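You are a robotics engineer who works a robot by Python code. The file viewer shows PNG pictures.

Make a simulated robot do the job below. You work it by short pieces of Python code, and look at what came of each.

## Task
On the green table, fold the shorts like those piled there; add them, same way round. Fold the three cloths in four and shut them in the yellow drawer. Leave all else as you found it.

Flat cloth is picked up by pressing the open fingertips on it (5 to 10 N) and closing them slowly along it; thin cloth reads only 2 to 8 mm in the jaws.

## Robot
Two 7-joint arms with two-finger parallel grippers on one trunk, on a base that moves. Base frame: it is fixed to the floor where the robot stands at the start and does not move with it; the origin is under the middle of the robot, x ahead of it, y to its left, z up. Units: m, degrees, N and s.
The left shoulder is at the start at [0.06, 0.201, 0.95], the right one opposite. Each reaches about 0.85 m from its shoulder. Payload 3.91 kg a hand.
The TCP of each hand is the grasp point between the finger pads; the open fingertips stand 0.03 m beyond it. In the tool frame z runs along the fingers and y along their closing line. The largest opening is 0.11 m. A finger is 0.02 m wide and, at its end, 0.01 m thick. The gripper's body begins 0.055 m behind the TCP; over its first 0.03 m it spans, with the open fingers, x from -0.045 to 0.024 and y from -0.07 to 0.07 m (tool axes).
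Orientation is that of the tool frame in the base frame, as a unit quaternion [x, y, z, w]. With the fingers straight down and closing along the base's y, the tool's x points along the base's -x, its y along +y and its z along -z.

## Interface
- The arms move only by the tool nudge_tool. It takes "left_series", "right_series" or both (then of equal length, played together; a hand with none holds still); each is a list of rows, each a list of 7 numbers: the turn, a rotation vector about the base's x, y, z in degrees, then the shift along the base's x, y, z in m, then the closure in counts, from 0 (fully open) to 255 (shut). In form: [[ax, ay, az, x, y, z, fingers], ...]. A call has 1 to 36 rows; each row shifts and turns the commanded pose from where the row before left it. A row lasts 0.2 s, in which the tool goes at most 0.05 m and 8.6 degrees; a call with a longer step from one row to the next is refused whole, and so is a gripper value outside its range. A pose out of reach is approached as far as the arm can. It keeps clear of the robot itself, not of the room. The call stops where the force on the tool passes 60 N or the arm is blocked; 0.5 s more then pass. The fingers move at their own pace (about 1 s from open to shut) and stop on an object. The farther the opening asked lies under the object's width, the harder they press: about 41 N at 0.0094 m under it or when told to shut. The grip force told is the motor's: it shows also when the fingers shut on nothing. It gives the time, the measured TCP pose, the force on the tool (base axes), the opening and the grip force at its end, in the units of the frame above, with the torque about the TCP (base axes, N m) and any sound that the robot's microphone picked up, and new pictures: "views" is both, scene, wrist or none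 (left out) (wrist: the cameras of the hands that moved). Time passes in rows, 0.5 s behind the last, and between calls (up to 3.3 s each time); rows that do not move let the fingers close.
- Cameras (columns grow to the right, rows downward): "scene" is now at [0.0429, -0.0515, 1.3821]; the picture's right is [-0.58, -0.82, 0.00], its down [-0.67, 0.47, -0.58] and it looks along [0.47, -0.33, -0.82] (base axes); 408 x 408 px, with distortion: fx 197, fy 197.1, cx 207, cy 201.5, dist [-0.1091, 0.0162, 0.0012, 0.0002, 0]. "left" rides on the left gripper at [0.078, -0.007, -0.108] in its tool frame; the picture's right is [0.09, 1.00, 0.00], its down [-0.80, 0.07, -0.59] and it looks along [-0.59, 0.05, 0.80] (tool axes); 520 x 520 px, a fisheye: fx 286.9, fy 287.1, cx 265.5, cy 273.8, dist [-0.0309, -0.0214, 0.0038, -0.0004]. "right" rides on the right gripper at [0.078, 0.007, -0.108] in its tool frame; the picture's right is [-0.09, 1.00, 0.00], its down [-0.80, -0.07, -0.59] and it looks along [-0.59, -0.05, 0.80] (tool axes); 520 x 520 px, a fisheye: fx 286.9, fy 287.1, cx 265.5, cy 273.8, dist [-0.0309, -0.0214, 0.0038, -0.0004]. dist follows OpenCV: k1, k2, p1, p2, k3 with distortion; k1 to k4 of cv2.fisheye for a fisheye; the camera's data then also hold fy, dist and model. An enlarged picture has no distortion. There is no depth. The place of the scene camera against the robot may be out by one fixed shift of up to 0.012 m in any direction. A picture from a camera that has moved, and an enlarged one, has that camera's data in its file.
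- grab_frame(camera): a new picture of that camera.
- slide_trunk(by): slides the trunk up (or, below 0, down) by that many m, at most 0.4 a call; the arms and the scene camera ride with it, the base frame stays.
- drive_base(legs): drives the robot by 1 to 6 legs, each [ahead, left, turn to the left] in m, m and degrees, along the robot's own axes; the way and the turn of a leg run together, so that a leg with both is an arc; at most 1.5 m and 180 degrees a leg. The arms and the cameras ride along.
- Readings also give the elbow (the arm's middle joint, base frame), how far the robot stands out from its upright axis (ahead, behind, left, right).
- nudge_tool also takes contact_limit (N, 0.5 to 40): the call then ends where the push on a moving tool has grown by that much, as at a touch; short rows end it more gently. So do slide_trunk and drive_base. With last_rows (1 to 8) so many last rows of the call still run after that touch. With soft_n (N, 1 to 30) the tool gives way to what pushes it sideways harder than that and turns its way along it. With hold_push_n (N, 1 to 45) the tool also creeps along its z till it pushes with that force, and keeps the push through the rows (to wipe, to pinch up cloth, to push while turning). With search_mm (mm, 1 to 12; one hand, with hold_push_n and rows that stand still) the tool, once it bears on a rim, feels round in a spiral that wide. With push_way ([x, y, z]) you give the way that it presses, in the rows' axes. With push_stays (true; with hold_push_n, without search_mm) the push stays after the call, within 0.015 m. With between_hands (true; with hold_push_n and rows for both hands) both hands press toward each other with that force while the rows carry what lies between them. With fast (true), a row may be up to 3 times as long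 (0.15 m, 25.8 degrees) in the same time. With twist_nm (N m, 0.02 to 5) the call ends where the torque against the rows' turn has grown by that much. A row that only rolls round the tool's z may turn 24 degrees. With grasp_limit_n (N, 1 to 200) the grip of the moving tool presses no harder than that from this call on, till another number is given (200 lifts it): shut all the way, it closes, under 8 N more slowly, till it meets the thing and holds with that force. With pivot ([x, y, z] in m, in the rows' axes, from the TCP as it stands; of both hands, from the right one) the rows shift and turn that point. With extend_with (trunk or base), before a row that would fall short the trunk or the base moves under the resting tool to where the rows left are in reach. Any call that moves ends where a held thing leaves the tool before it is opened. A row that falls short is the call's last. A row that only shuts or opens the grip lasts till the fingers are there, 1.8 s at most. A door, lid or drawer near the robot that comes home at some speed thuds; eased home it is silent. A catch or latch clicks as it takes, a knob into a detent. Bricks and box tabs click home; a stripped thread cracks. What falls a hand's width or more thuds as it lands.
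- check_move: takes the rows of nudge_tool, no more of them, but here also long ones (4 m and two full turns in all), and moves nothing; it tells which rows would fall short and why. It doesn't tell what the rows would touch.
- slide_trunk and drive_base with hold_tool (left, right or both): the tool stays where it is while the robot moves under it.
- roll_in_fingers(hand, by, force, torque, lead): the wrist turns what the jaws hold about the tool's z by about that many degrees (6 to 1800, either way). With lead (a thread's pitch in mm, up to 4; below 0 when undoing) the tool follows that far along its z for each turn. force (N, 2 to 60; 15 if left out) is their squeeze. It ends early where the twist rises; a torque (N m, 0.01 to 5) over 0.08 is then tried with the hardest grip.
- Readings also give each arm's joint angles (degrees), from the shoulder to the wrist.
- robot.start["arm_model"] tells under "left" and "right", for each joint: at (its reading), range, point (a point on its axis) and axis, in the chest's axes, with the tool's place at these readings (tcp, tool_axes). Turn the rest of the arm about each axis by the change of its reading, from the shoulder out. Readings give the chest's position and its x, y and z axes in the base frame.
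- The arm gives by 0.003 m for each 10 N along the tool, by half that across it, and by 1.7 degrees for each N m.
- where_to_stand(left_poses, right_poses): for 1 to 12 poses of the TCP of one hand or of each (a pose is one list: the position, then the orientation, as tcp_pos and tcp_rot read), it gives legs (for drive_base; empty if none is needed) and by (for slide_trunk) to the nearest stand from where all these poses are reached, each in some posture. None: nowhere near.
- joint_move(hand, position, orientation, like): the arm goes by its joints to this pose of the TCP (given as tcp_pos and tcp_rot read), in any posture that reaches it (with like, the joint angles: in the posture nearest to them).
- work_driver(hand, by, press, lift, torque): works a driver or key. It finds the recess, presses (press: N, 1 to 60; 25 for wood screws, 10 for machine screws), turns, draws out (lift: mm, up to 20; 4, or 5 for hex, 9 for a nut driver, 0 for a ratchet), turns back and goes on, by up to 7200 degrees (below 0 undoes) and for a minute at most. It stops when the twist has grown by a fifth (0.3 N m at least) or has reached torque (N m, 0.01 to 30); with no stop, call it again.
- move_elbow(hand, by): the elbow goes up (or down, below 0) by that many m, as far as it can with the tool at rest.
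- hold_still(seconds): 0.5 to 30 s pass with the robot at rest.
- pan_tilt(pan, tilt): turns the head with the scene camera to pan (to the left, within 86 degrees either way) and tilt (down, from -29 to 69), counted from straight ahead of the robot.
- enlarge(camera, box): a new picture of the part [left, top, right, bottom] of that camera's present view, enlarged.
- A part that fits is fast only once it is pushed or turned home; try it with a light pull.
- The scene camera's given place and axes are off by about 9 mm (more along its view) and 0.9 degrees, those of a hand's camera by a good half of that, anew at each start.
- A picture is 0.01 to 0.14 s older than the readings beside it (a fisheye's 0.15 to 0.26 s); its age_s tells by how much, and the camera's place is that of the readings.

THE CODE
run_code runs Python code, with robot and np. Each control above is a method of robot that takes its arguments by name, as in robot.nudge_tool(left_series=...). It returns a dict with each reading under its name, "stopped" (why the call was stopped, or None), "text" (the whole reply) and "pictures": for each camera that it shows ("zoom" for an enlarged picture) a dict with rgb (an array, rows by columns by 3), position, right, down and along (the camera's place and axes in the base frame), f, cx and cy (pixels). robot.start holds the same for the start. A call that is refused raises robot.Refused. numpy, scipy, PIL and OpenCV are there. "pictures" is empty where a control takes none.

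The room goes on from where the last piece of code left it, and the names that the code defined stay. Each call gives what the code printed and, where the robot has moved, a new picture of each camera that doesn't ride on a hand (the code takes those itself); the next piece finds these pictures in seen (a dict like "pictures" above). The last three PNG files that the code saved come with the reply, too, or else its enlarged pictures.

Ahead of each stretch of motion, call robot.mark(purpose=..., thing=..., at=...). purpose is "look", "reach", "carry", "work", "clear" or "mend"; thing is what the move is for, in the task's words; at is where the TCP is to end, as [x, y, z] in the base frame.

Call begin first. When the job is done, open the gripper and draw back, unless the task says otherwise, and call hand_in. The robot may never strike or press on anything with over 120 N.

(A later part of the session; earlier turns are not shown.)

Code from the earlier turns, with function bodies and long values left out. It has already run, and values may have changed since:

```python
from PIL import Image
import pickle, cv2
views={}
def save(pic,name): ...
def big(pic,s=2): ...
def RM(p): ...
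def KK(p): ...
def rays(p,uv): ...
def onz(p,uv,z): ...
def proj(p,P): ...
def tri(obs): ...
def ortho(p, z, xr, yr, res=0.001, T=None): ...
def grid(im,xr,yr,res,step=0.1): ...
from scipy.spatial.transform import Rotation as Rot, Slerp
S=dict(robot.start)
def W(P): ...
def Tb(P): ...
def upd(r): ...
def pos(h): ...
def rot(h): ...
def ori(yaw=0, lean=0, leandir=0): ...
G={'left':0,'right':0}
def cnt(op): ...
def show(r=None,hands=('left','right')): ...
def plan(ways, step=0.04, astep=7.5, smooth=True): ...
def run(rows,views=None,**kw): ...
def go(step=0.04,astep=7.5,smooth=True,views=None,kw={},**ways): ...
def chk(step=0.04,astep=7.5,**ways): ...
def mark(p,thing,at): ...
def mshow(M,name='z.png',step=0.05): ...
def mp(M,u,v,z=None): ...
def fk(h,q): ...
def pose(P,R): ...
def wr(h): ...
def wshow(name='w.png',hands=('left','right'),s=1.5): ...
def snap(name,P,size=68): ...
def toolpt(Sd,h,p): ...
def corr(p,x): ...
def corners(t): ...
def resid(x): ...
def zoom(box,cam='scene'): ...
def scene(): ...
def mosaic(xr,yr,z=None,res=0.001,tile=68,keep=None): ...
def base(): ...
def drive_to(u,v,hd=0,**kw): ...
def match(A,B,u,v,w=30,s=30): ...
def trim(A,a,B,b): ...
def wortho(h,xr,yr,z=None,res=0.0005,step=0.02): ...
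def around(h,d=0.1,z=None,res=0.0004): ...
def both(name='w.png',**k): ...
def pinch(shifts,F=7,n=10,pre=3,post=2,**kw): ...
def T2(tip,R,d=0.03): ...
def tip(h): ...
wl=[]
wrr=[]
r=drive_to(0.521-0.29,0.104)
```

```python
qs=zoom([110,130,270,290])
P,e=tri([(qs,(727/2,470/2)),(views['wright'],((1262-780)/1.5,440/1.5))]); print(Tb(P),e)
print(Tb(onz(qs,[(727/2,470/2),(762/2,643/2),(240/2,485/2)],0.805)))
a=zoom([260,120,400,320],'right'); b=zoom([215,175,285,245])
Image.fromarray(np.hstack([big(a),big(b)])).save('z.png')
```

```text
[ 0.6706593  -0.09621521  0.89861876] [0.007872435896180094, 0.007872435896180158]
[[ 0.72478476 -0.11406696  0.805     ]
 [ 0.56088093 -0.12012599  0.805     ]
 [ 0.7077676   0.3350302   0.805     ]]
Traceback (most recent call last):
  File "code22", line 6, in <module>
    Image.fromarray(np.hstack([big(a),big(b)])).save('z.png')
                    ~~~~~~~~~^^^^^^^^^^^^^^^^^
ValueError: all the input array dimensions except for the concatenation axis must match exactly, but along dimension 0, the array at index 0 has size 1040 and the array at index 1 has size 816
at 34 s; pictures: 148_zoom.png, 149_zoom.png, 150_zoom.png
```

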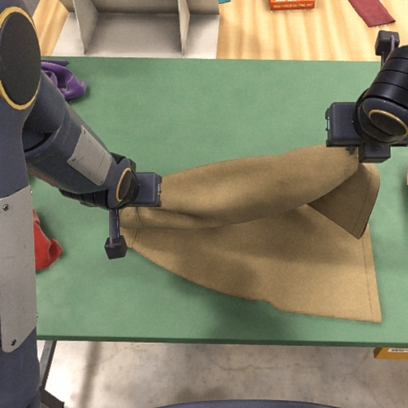

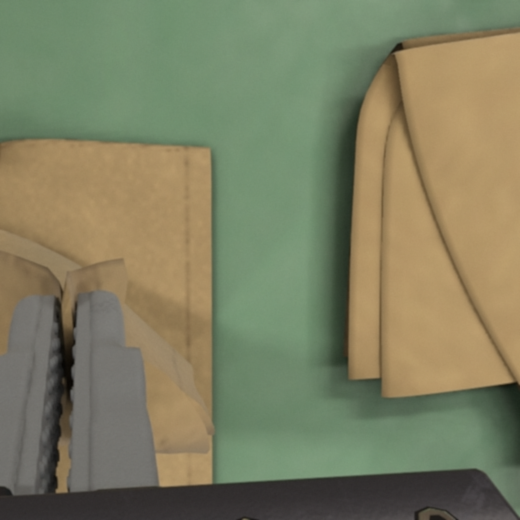

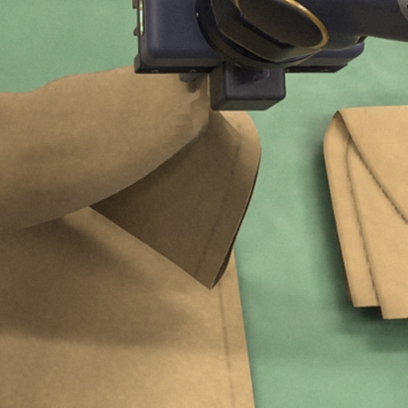

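```python
OUT=np.array([(0.885,0.35),(0.694,0.355),(0.689,0.314),(0.63,0.19),(0.594,0.067),(0.577,0.043),(0.563,-0.124),(0.841,-0.128),(0.86,0.03),(0.879,0.059),(0.885,0.29)])
def poly(im,xr,yr,res,P,c=(0,255,255),closed=True):
    cv2.polylines(im,[np.array([[(yr[1]-k[1])/res,(xr[1]-k[0])/res] for k in P],np.int32)],closed,c,1,cv2.LINE_AA); return im
def trio(xr,yr,res=0.0008,P=None,z=None,name='z.png'):
    ims=[wortho(h,xr,yr,z,res,0.05) for h in('left','right')]
    M=mosaic(xr,yr,z,res,keep='last'); ims.append(grid(M['im'],xr,yr,res,0.05))
    if P is not None: ims=[poly(i,xr,yr,res,P) for i in ims]
    Image.fromarray(np.hstack(ims)).save(name)
trio((0.5,1.0),(-0.2,0.42),0.001,OUT,0.805)
```

```text
at 34 s; pictures: z.png
```

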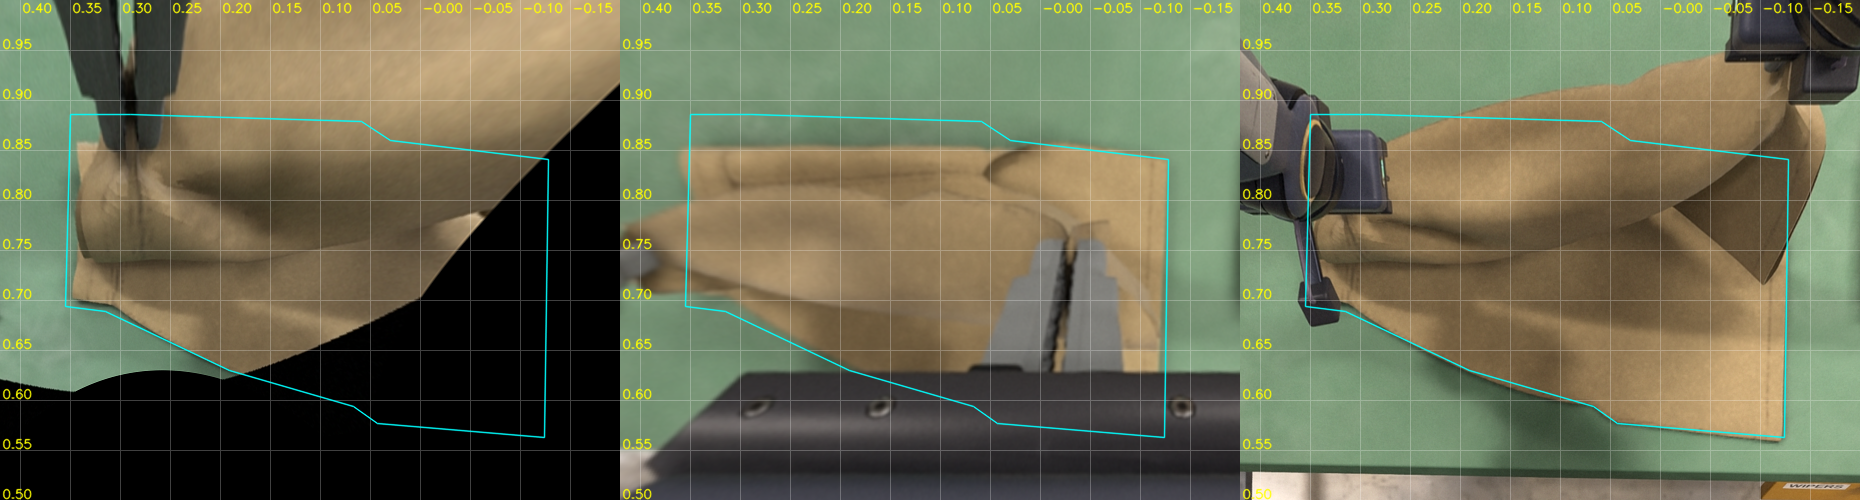

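```python
mark('work','shorts',pos('right'))
r=drive_to(0.11,0.106,hold_tool='both'); show(r)
wl=[T2([0.80,0.289,0.935],ori(0,48))]; wrr=[T2([0.865,-0.056,1.075],ori(180,58))]
print(chk(left=wl,right=wrr))
mark('work','shorts',wrr[-1][0])
r=go(left=wl,right=wrr,step=0.02,astep=5); show(r)
trio((0.5,1.0),(-0.2,0.42),0.001,OUT,0.805)
Image.fromarray(big(zoom([130,120,270,260]),2)).save('z2.png')
```

```text
left pos [0.7257 0.2884 0.9301] z [ 0.47 -0.   -0.88] y [-0.  1. -0.] F [ 0.2 -0.1 -0.2] open 0.0051 grip 41.1 q [-15.9, 53.6, -22.4, 89.8, -12.9, 11.9, 13.4]
right pos [ 0.7224 -0.0543  1.0757] z [ 0.47  0.   -0.88] y [ 0. -1. -0.] F [-0.8 -0.6  0.2] open 0.0041 grip 41.3 q [4.8, 38.4, 22.1, 87.4, -57.2, 43.7, -136.4]
t 37.5 base [0.108 0.104] -13.3 chest z 1.1396 out [0.64, 0.29, 0.29, 0.39]
every row is in reach
left pos [0.7766 0.2887 0.9559] z [ 0.74 -0.   -0.67] y [ 0.  1. -0.] F [ 0.2 -0.3 -0.3] open 0.0051 grip 40.7 q [-20.6, 57.5, -30.7, 91.0, -10.3, -11.7, 15.9]
right pos [ 0.8381 -0.0557  1.0909] z [ 0.85  0.   -0.53] y [ 0. -1. -0.] F [-1.4 -1.3 -0.1] open 0.0041 grip 41.0 q [-4.8, 46.7, 3.2, 80.2, -109.1, 18.7, -85.4]
t 40.2 base [0.108 0.104] -13.3 chest z 1.1396 out [0.76, 0.29, 0.29, 0.33]
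NOTE: ["left joints allow a turn about the tool's z of: [300.0, -320.0]", "right joints allow a turn about the tool's z of: [320.0, -160.0]"]
at 42 s; pictures: scene, z.png, z2.png
```

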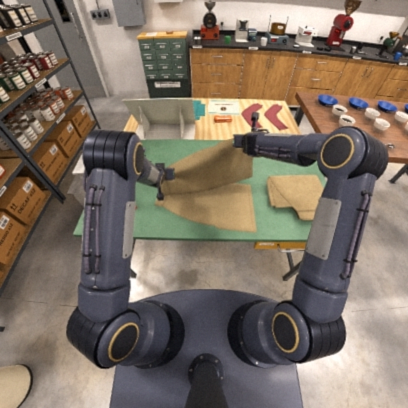

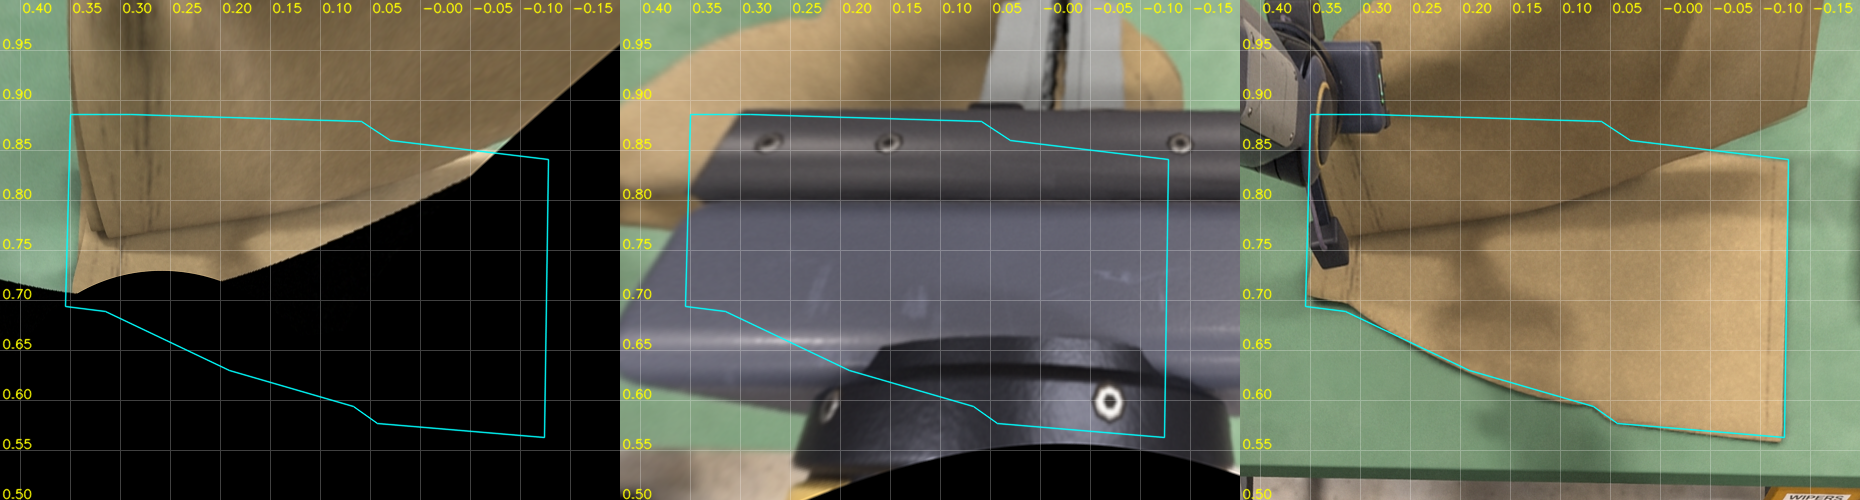

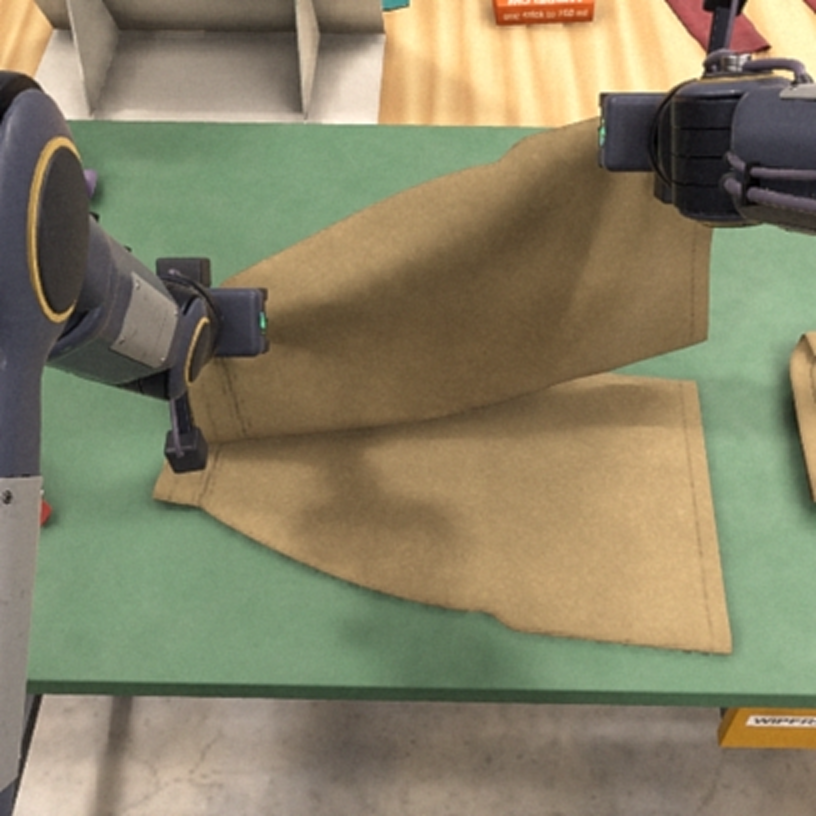

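```python
wl=[T2([0.85,0.288,0.975],ori(0,54)),T2([0.895,0.286,0.983],ori(0,56))]; wrr=[T2([0.878,-0.056,1.072],ori(180,62)),T2([0.89,-0.056,1.066],ori(180,65))]
print(chk(left=wl,right=wrr))
mark('mend','shorts',wl[-1][0])
r=go(left=wl,right=wrr,step=0.02,astep=5); show(r)
trio((0.5,1.0),(-0.2,0.42),0.001,OUT,0.805)
Image.fromarray(big(zoom([130,120,270,260]),2)).save('z2.png')
```

```text
every row is in reach
left pos [0.8703 0.2864 0.9987] z [ 0.83  0.   -0.56] y [-0.    1.    0.01] F [-0.3  0.2 -0.5] open 0.0051 grip 41.2 q [-16.8, 62.9, -28.8, 70.8, -10.2, -5.6, 15.6]
right pos [ 0.8639 -0.0553  1.0788] z [ 0.91 -0.01 -0.42] y [-0.01 -1.    0.  ] F [-1.9 -2.3  0. ] open 0.0041 grip 41.0 q [1.0, 52.4, 11.1, 77.3, -133.8, 24.8, -67.6]
t 43.5 base [0.108 0.104] -13.3 chest z 1.1396 out [0.79, 0.29, 0.29, 0.35]
NOTE: ["left joints allow a turn about the tool's z of: [310.0, -330.0]", "right joints allow a turn about the tool's z of: [320.0, -160.0]"]
at 44 s; pictures: scene, z.png, z2.png
```

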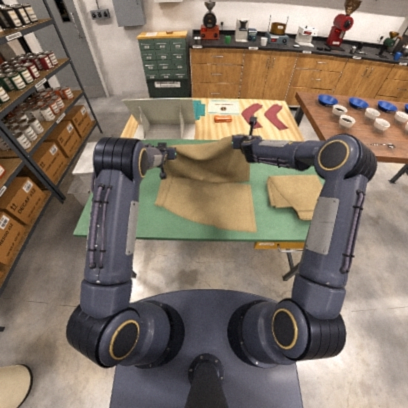

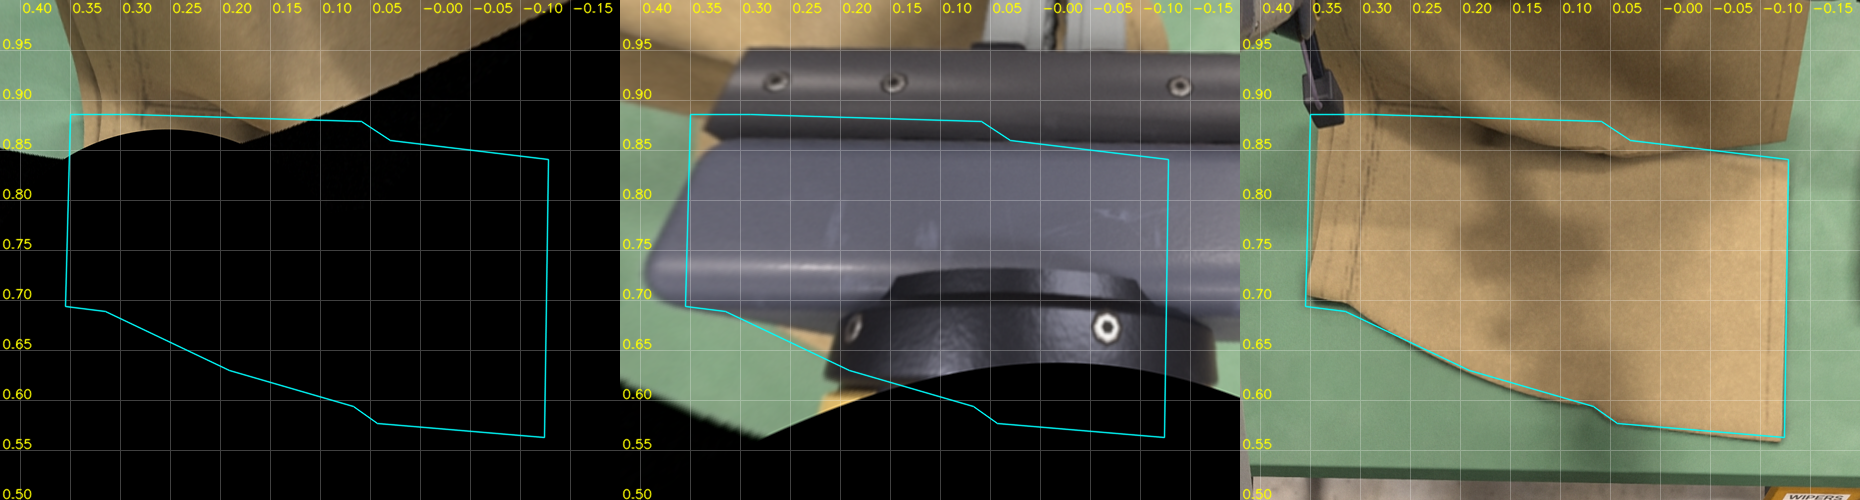

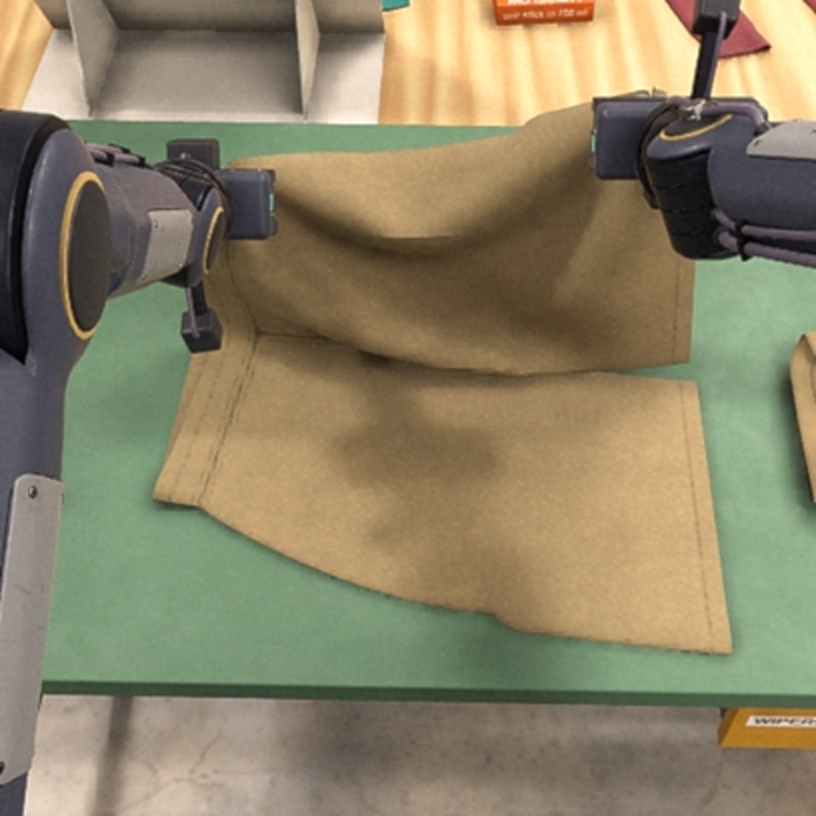

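```python
wl=[T2([u,0.291,z],ori(0,56)) for u,z in((0.86,0.962),(0.815,0.925),(0.775,0.888),(0.745,0.855))]
wrr=[T2([u,-0.061,z],ori(180,65)) for u,z in((0.845,1.035),(0.765,0.965),(0.685,0.897),(0.62,0.848))]
c=chk(left=wl,right=wrr); print(c)
if c.startswith('every'):
    mark('work','shorts',wrr[-1][0])
    r=go(left=wl,right=wrr,step=0.022,astep=5); show(r)
    trio((0.5,1.0),(-0.2,0.42),0.001,OUT,0.805)
    Image.fromarray(big(zoom([130,140,270,280]),2)).save('z2.png')
```

```text
right hand would fall short: row 5, 6, 7, 8, 9 (row 5: joint 5 at its end (1 is at the shoulder); short by 0.019 m and 0.0 degrees; another posture of the arm reaches the last pose; with extend_with the robot looks for a place from which the rows are in reach)
at 44 s; pictures: scene
```

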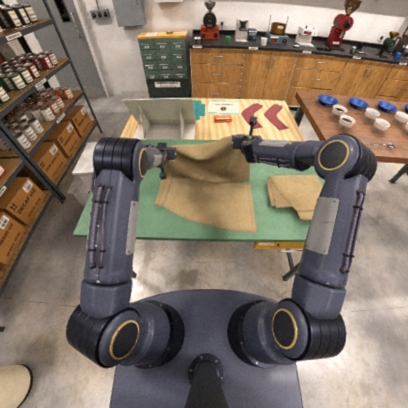

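```python
def ori2(yaw,lean,hd): return Rot.from_euler('z',hd,degrees=True)*ori(yaw,lean)
PR=((0.845,1.035),(0.765,0.965),(0.685,0.897),(0.62,0.848))
for le in (65,55,45):
    for hd in (0,-10,-18,10):
        wrr=[T2([u,-0.061,z],ori2(180,65+(le-65)*min(1,(i+1)/3),hd*min(1,(i+1)/2))) for i,(u,z) in enumerate(PR)]
        print(le,hd,chk(step=0.022,right=wrr)[:150])
print(Tb(S['right_elbow']))
```

```text
65 0 right hand would fall short: row 9, 10, 11, 12, 13, 14, 15, 16 (row 9: joint 5 at its end (1 is at the shoulder); short by 0.021 m and 0.0 degrees; an
65 -10 every row is in reach
65 -18 every row is in reach
65 10 right hand would fall short: row 10, 11, 12, 13, 14, 15, 16 (row 10: joint 2, 5 at its end (1 is at the shoulder); short by 0.012 m and 1.0 degrees; a
55 0 right hand would fall short: row 14, 15, 16 (row 14: joint 5 at its end (1 is at the shoulder); short by 0.014 m and 0.0 degrees; another posture of t
55 -10 every row is in reach
55 -18 every row is in reach
55 10 right hand would fall short: row 14, 15, 16 (row 14: joint 5 at its end (1 is at the shoulder); short by 0.006 m and 0.0 degrees; another posture of t
45 0 every row is in reach
45 -10 every row is in reach
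45 -18 every row is in reach
45 10 every row is in reach
[ 0.43739267 -0.17266341  1.332     ]
at 44 s; pictures: scene
```

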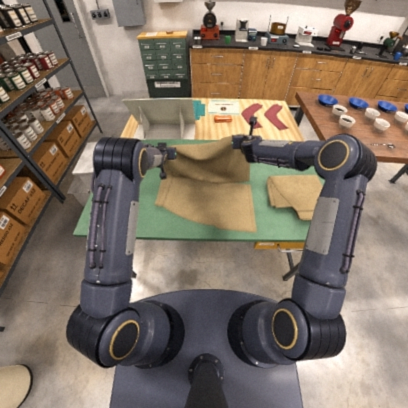

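```python
wrr=[T2([u,-0.061,z],ori2(180,65-5*min(1,(i+1)/3),-10*min(1,(i+1)/2))) for i,(u,z) in enumerate(PR)]
c=chk(step=0.022,left=wl,right=wrr); print(c)
if c.startswith('every'):
    mark('work','shorts',wrr[-1][0])
    r=go(left=wl,right=wrr,step=0.022,astep=5); show(r)
    trio((0.5,1.0),(-0.2,0.42),0.001,OUT,0.805)
    Image.fromarray(big(zoom([130,140,270,280]),2)).save('z2.png')
    wshow()
```

```text
every row is in reach
left pos [0.7194 0.2913 0.8721] z [ 0.83 -0.   -0.56] y [ 0.  1. -0.] F [-0.3 -0.7 -0.3] open 0.0051 grip 40.8 q [-20.5, 70.5, -33.7, 102.3, -1.8, -42.3, 14.8]
right pos [ 0.5944 -0.0576  0.8628] z [ 0.86 -0.15 -0.5 ] y [-0.17 -0.99  0.01] F [-0.6 -1.   0.7] open 0.0041 grip 41.1 q [8.8, 70.8, 9.7, 123.0, -163.0, 81.2, -27.4]
t 48.7 base [0.108 0.104] -13.3 chest z 1.1397 out [0.64, 0.29, 0.29, 0.36]
NOTE: ["left joints allow a turn about the tool's z of: [270.0, -300.0]", "right joints allow a turn about the tool's z of: [200.0, -180.0]"]
at 49 s; pictures: scene, z.png, z2.png, w.png
```

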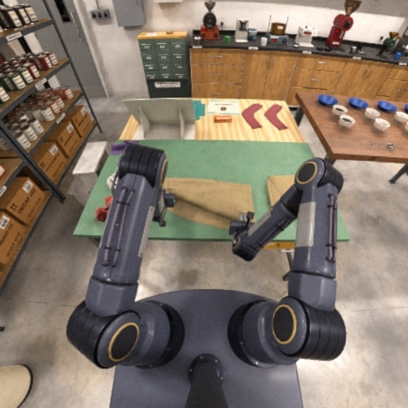

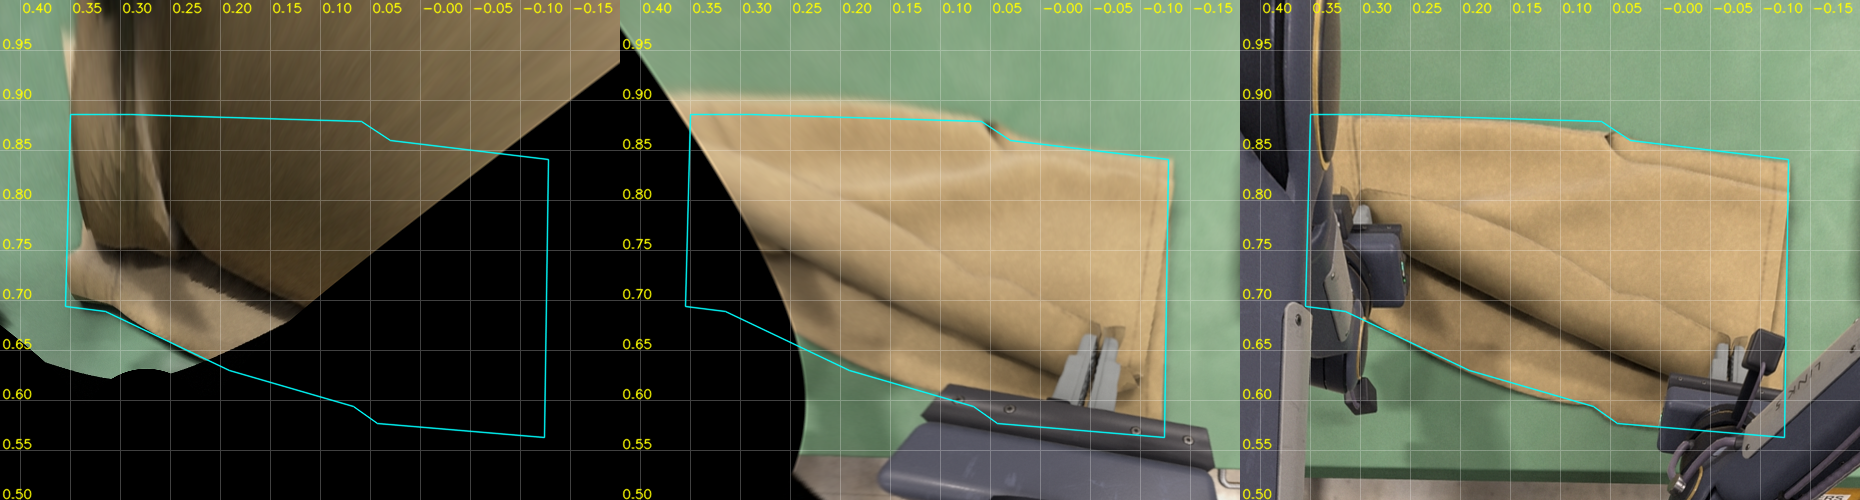

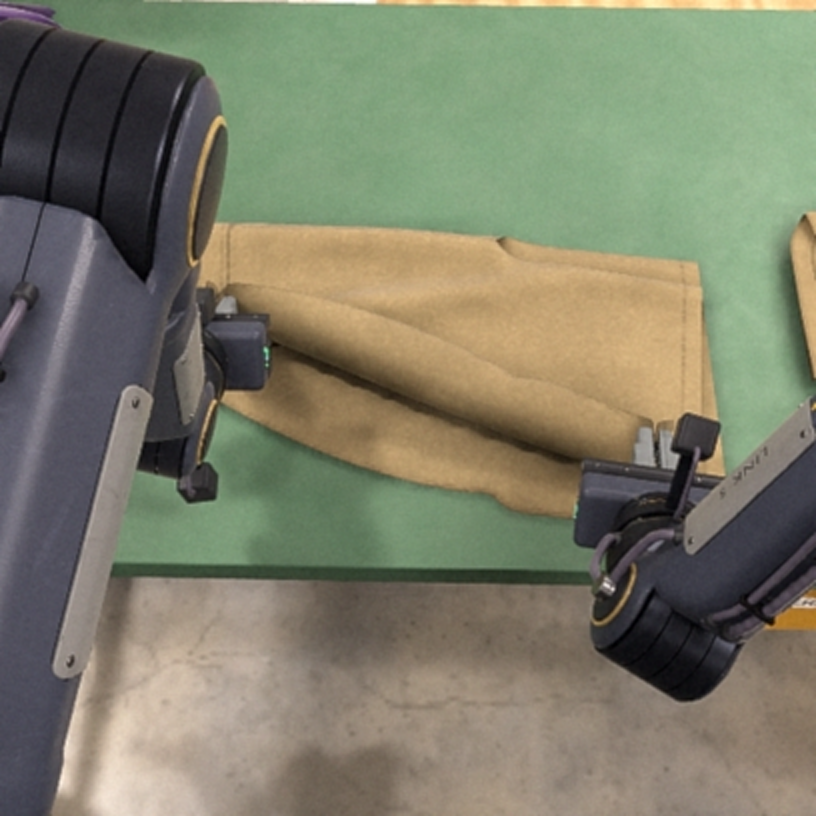

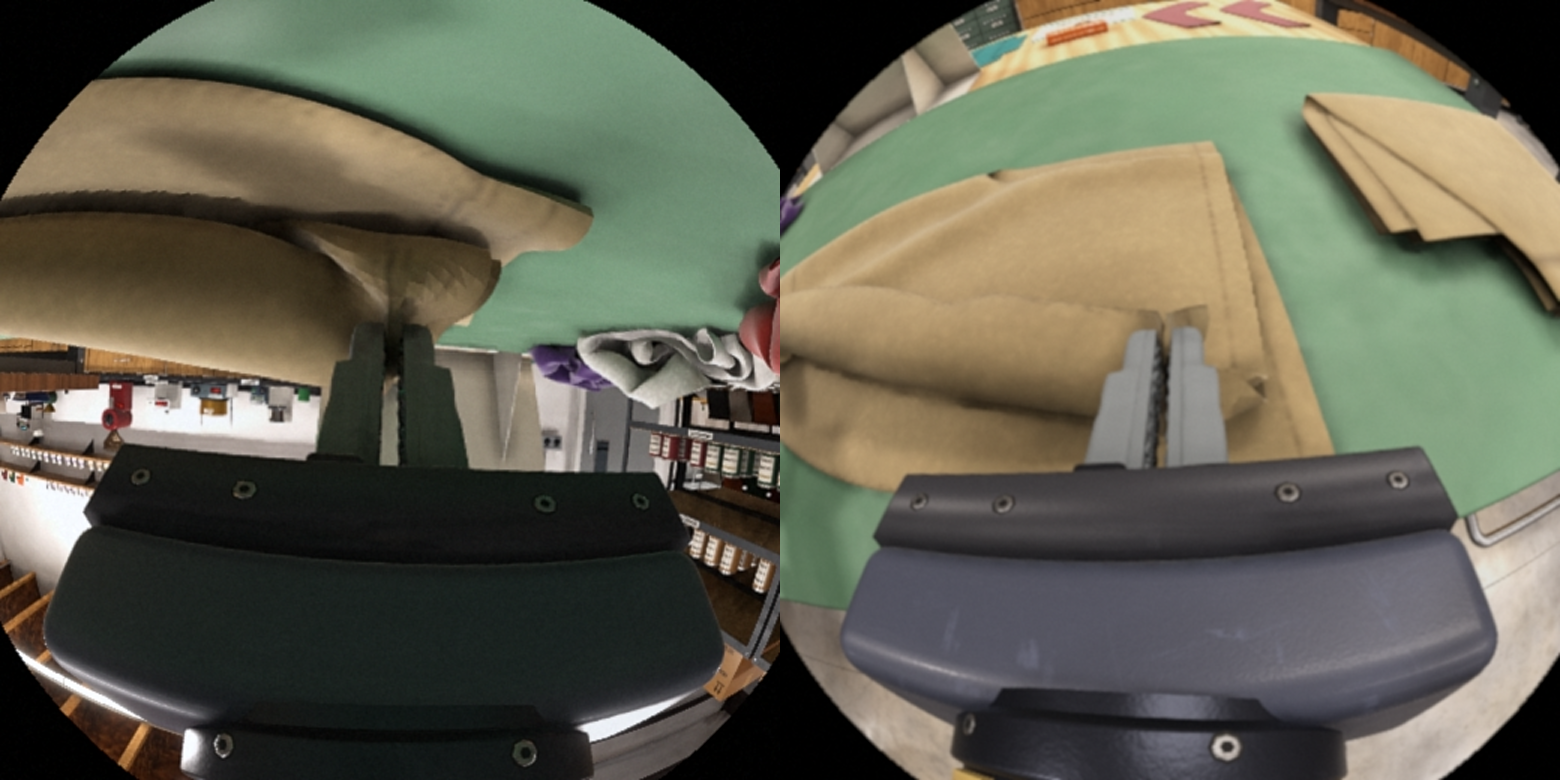

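```python
pl=pos('left');pr=pos('right')
wl=[(pl,None,225),(pl+[-0.004,0,0],None,200),(pl+[-0.03,0,0.002],None,160),(pl+[-0.075,0,0.012],None,128)]
wrr=[(pr,None,225),(pr+[-0.004,0,0],None,200),(pr+[-0.03,0,0.004],ori2(180,58,-14),160),(pr+[-0.07,-0.01,0.025],ori2(180,50,-16),128)]
rows=plan(dict(left=wl,right=wrr),step=0.02,smooth=False)
c=robot.check_move(left_series=rows['left'],right_series=rows['right'])['text']; print(c)
if c.startswith('every'):
    mark('clear','shorts',wrr[-1][0])
    r=run(rows); show(r)
    trio((0.5,1.0),(-0.2,0.42),0.001,OUT,0.805)
    wshow()
```

```text
every row is in reach
left pos [0.6446 0.291  0.8845] z [ 0.83  0.   -0.55] y [-0.  1. -0.] F [ 0.1 -0.1 -0.2] open 0.0551 grip 0.0 q [-24.2, 67.8, -34.5, 118.0, 0.2, -53.8, 14.4]
right pos [ 0.5235 -0.0678  0.8887] z [ 0.73 -0.21 -0.65] y [-0.28 -0.96 -0.01] F [-1.2 -1.6  1. ] open 0.0551 grip 0.0 q [10.4, 63.9, 16.9, 136.0, -149.1, 81.6, -26.5]
t 51.2 base [0.108 0.104] -13.3 chest z 1.1401 out [0.57, 0.29, 0.29, 0.38]
NOTE: ["left joints allow a turn about the tool's z of: [130.0, -300.0]", "right joints allow a turn about the tool's z of: [240.0, -210.0]"]
at 51 s; pictures: scene, z.png, w.png
```

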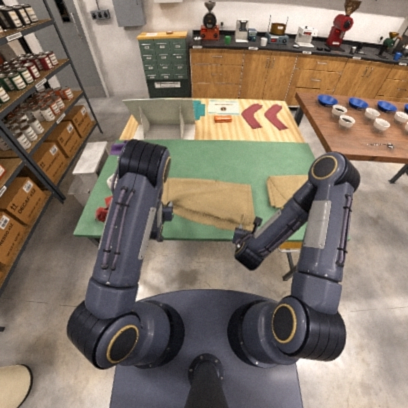

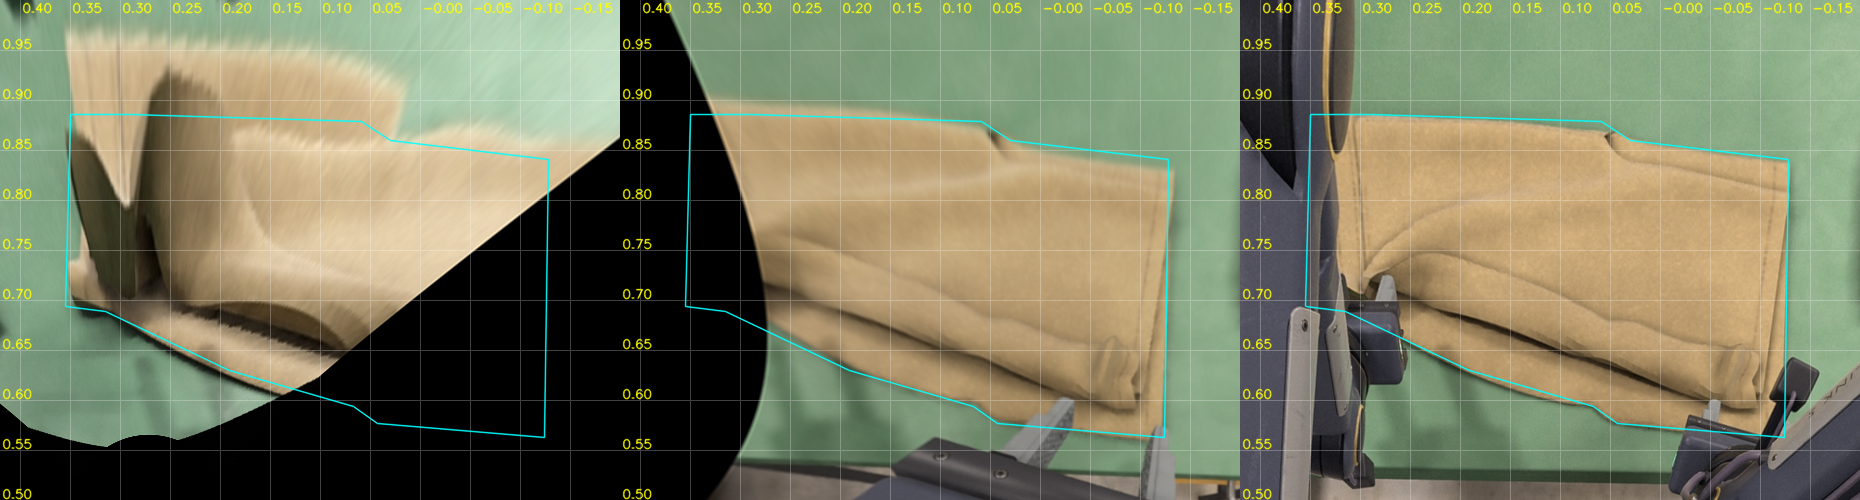

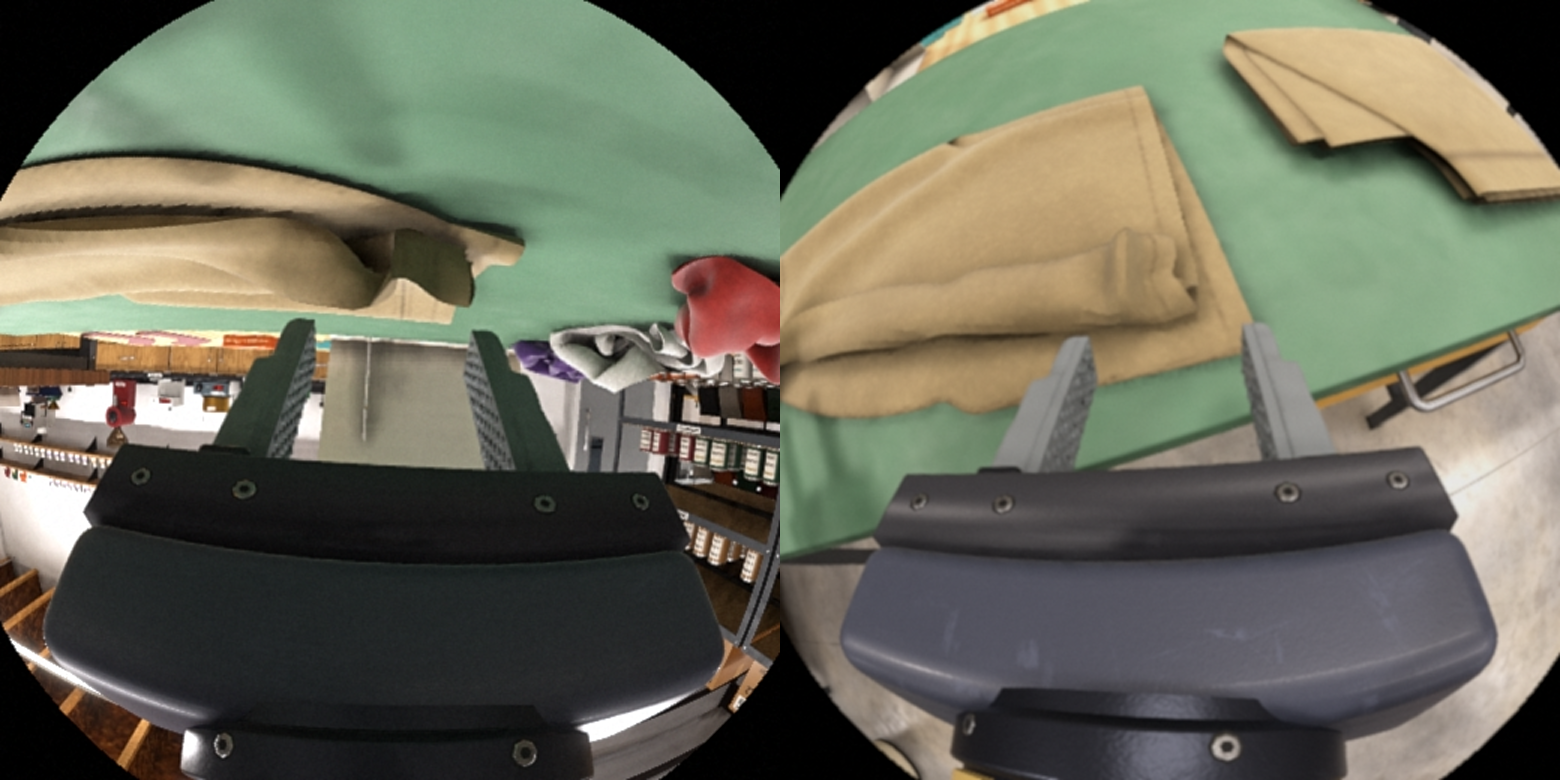

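```python
a=zoom([150,175,215,240]); b=zoom([200,180,265,245])
c=zoom([0,60,360,300],'left'); d=zoom([0,100,330,330],'right')
Image.fromarray(np.vstack([np.hstack([big(a,2),big(b,2)]),np.hstack([cv2.resize(c['rgb'],(816,816)),cv2.resize(d['rgb'],(816,816))])])).save('z.png')
```

```text
at 51 s; pictures: z.png
```

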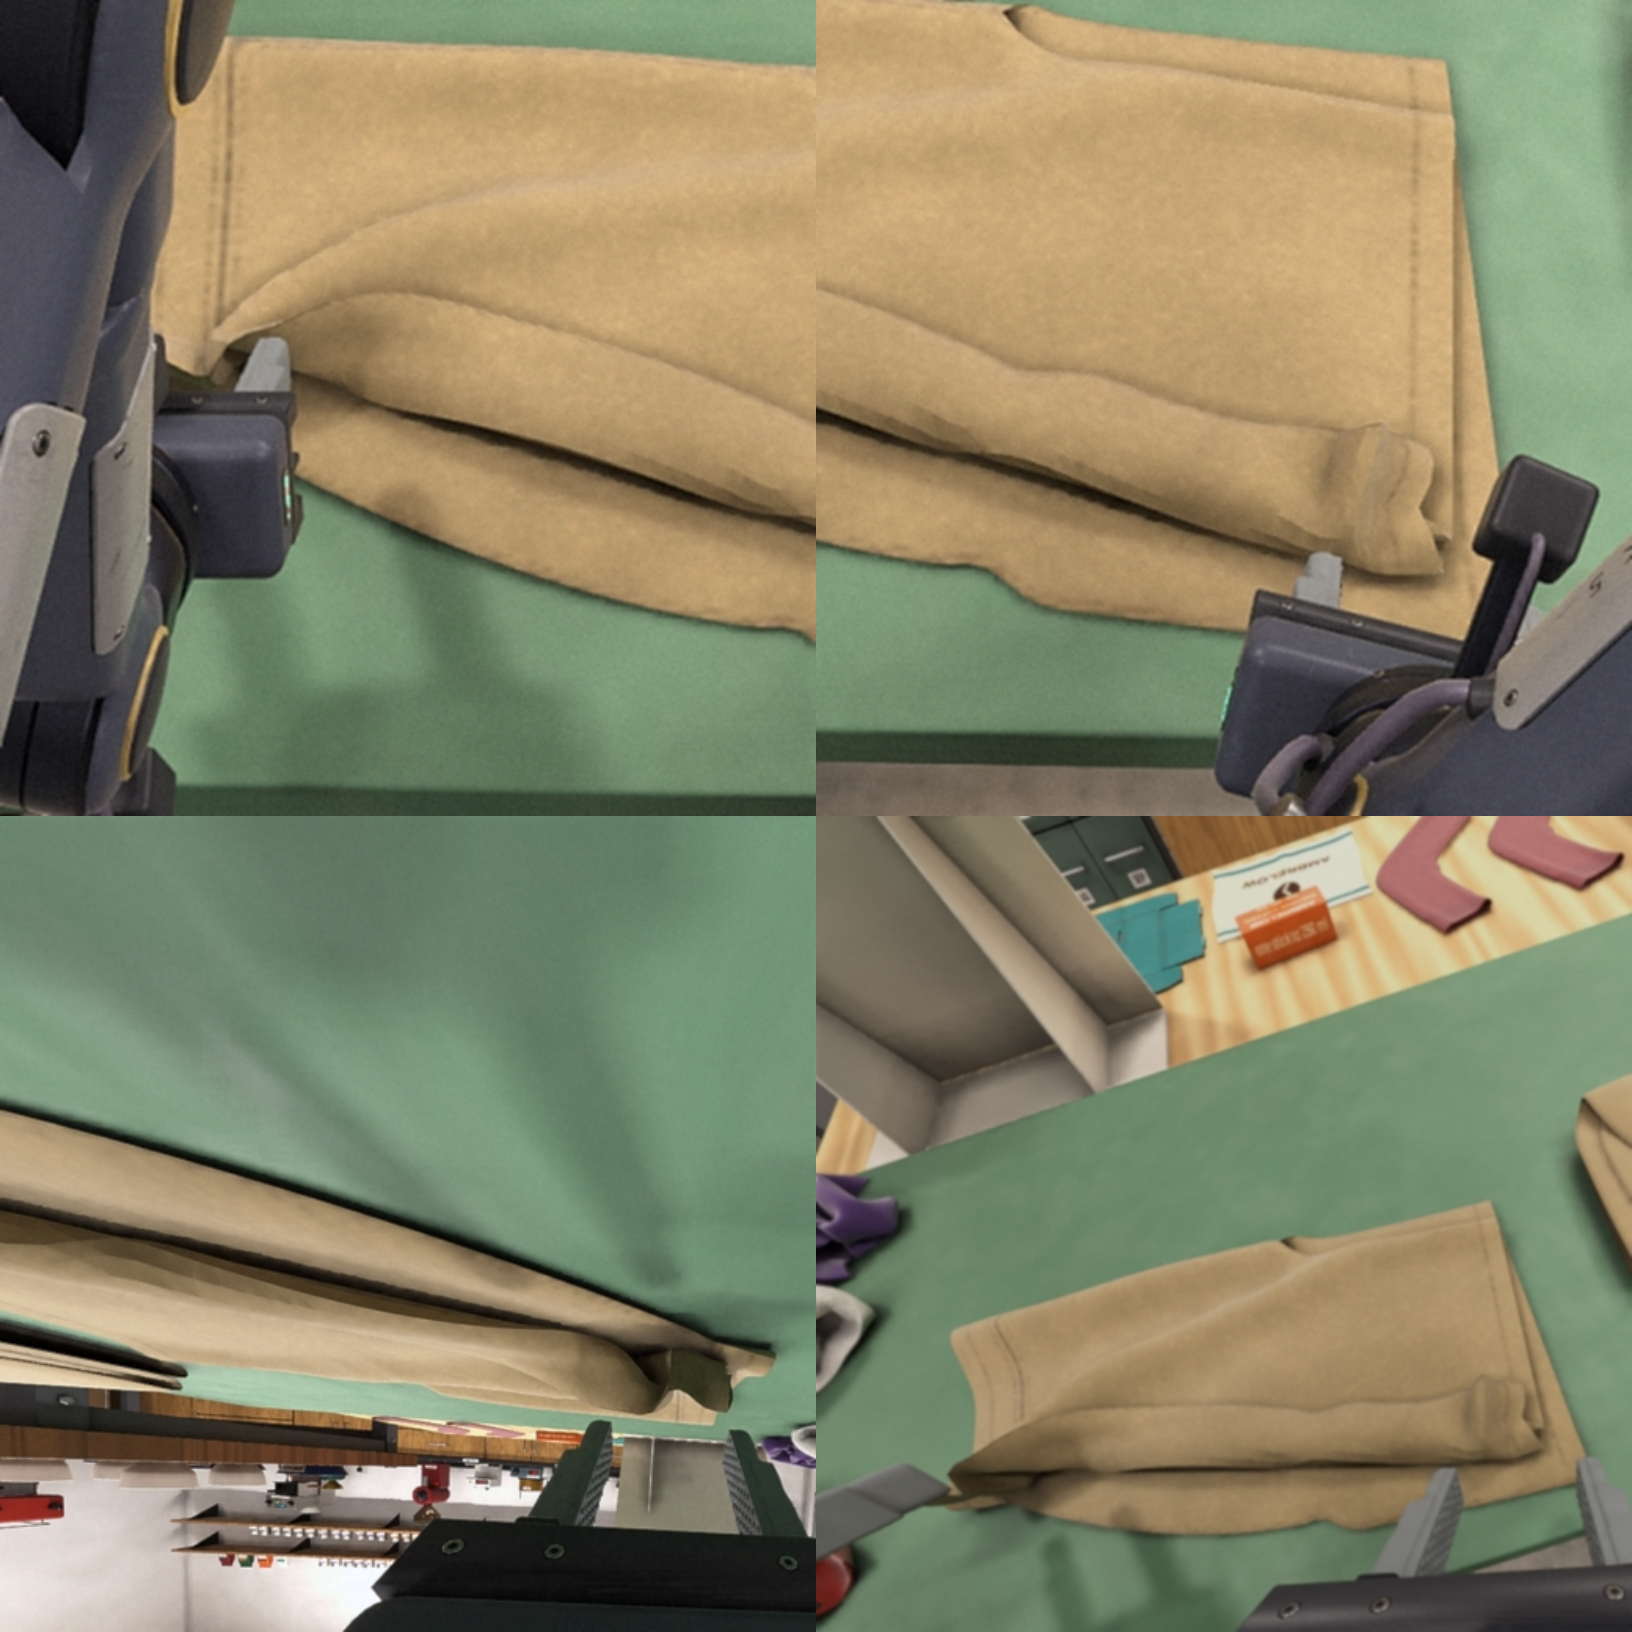

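```python
nrm=np.array([-0.95,0.31,0])
sl=np.array([0.738,0.165,0])-0.027*nrm; sr=np.array([0.675,-0.025,0])-0.027*nrm
wl=[T2([0.72,0.22,0.90],ori(-9,25))+(80,),T2(sl+[0,0,0.875],ori(-18))+(46,),T2(sl+[0,0,0.825],ori(-18))]
wrr=[T2([0.62,-0.05,0.91],ori2(180,22,-17))+(80,),T2(sr+[0,0,0.875],ori(162))+(46,),T2(sr+[0,0,0.825],ori(162))]
c=chk(left=wl,right=wrr); print(c)
if c.startswith('every'):
    mark('mend','shorts',wrr[-1][0])
    r=go(left=wl,right=wrr,step=[0.04,0.04,0.025]); show(r)
    both(z=0.81)
```

```text
every row is in reach
left pos [0.7642 0.1563 0.8546] z [-0.  0. -1.] y [ 0.31  0.95 -0.  ] F [ 0.1 -0.1  0.1] open 0.0899 grip 0.0 q [-15.0, 84.6, -13.5, 36.6, -6.6, 63.9, -1.8]
right pos [ 0.7011 -0.0337  0.8545] z [ 0. -0. -1.] y [-0.31 -0.95  0.  ] F [-0.4  0.2 -0.1] open 0.0899 grip 0.1 q [12.1, 71.5, 29.6, 68.4, -59.5, 60.0, -124.5]
t 53.8 base [0.108 0.104] -13.3 chest z 1.1392 out [0.7, 0.29, 0.29, 0.38]
NOTE: ["left joints allow a turn about the tool's z of: [180.0, -180.0]", "right joints allow a turn about the tool's z of: [350.0, -50.0]"]
at 54 s; pictures: scene, w.png
```

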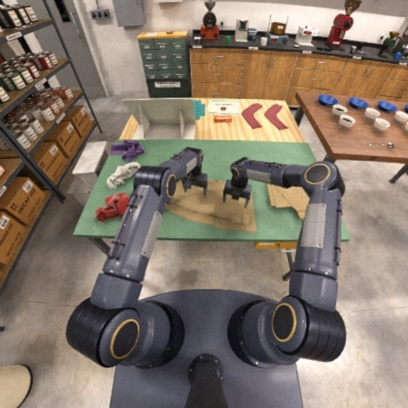

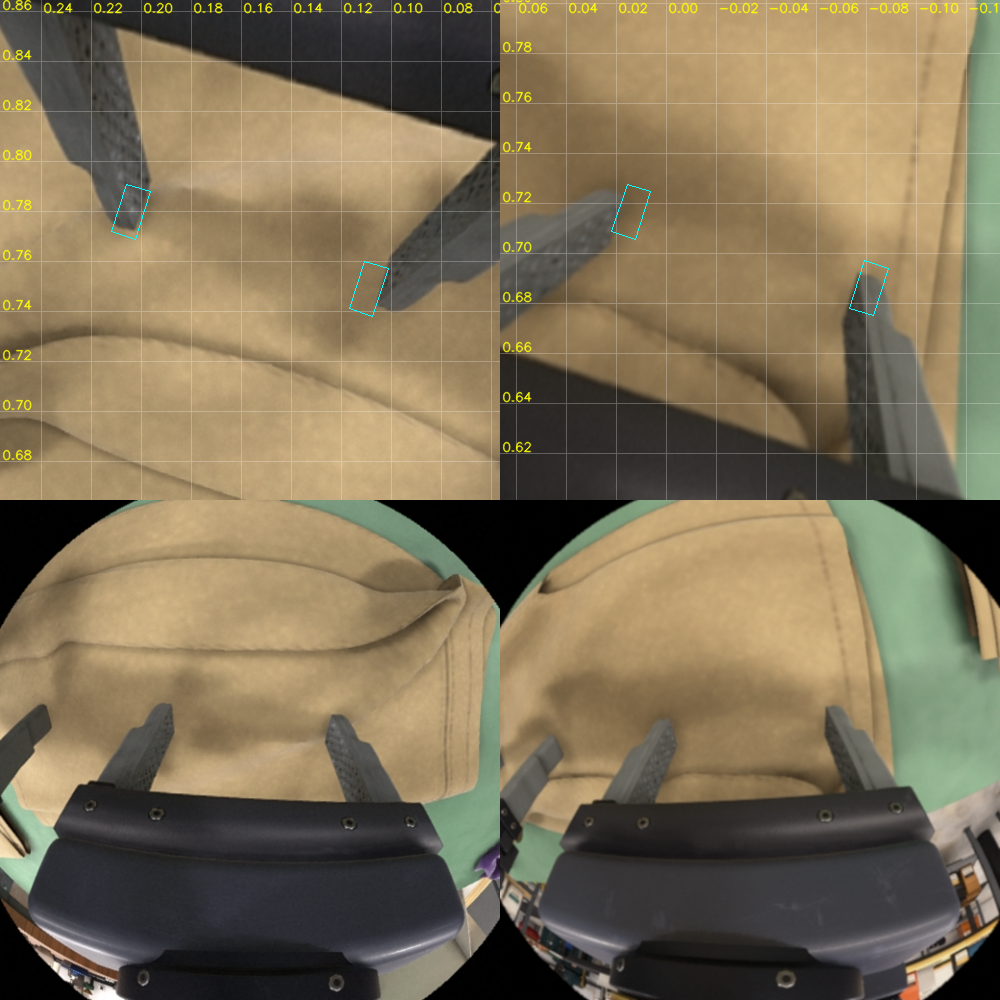

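```python
Image.fromarray(big(zoom([160,160,270,250]),2)).save('z2.png')
pl=pos('left');pr=pos('right')
def Z(p_,z): return np.array([p_[0],p_[1],z])
wl=[(Z(pl+0.006*nrm,0.8405),),(Z(pl+0.15*nrm,0.8405),),(Z(pl+0.175*nrm,0.875),)]
wrr=[(Z(pr+0.004*nrm,0.8405),),(Z(pr+0.15*nrm,0.8405),),(Z(pr+0.175*nrm,0.875),)]
mark('mend','shorts',wrr[-1][0])
r=go(left=wl,right=wrr,step=[0.008,0.013,0.025],smooth=False); show(r)
trio((0.5,1.0),(-0.2,0.42),0.001,OUT,0.805)
wshow()
```

```text
left pos [0.5974 0.2116 0.875 ] z [-0.  0. -1.] y [ 0.31  0.95 -0.  ] F [0.2 0.1 0. ] open 0.0899 grip 0.0 q [-21.3, 58.2, -17.1, 94.5, -9.3, 33.0, 1.5]
right pos [0.5341 0.0208 0.875 ] z [ 0. -0. -1.] y [-0.31 -0.95 -0.  ] F [-0.3  0.1 -0.4] open 0.0899 grip 0.1 q [7.3, 58.0, 27.2, 107.5, -68.9, 46.5, -91.6]
t 57.5 base [0.108 0.104] -13.3 chest z 1.1395 out [0.54, 0.29, 0.29, 0.37]
NOTE: ["left joints allow a turn about the tool's z of: [210.0, -220.0]", "right joints allow a turn about the tool's z of: [360.0, -80.0]"]
at 57 s; pictures: scene, z2.png, z.png, w.png
```

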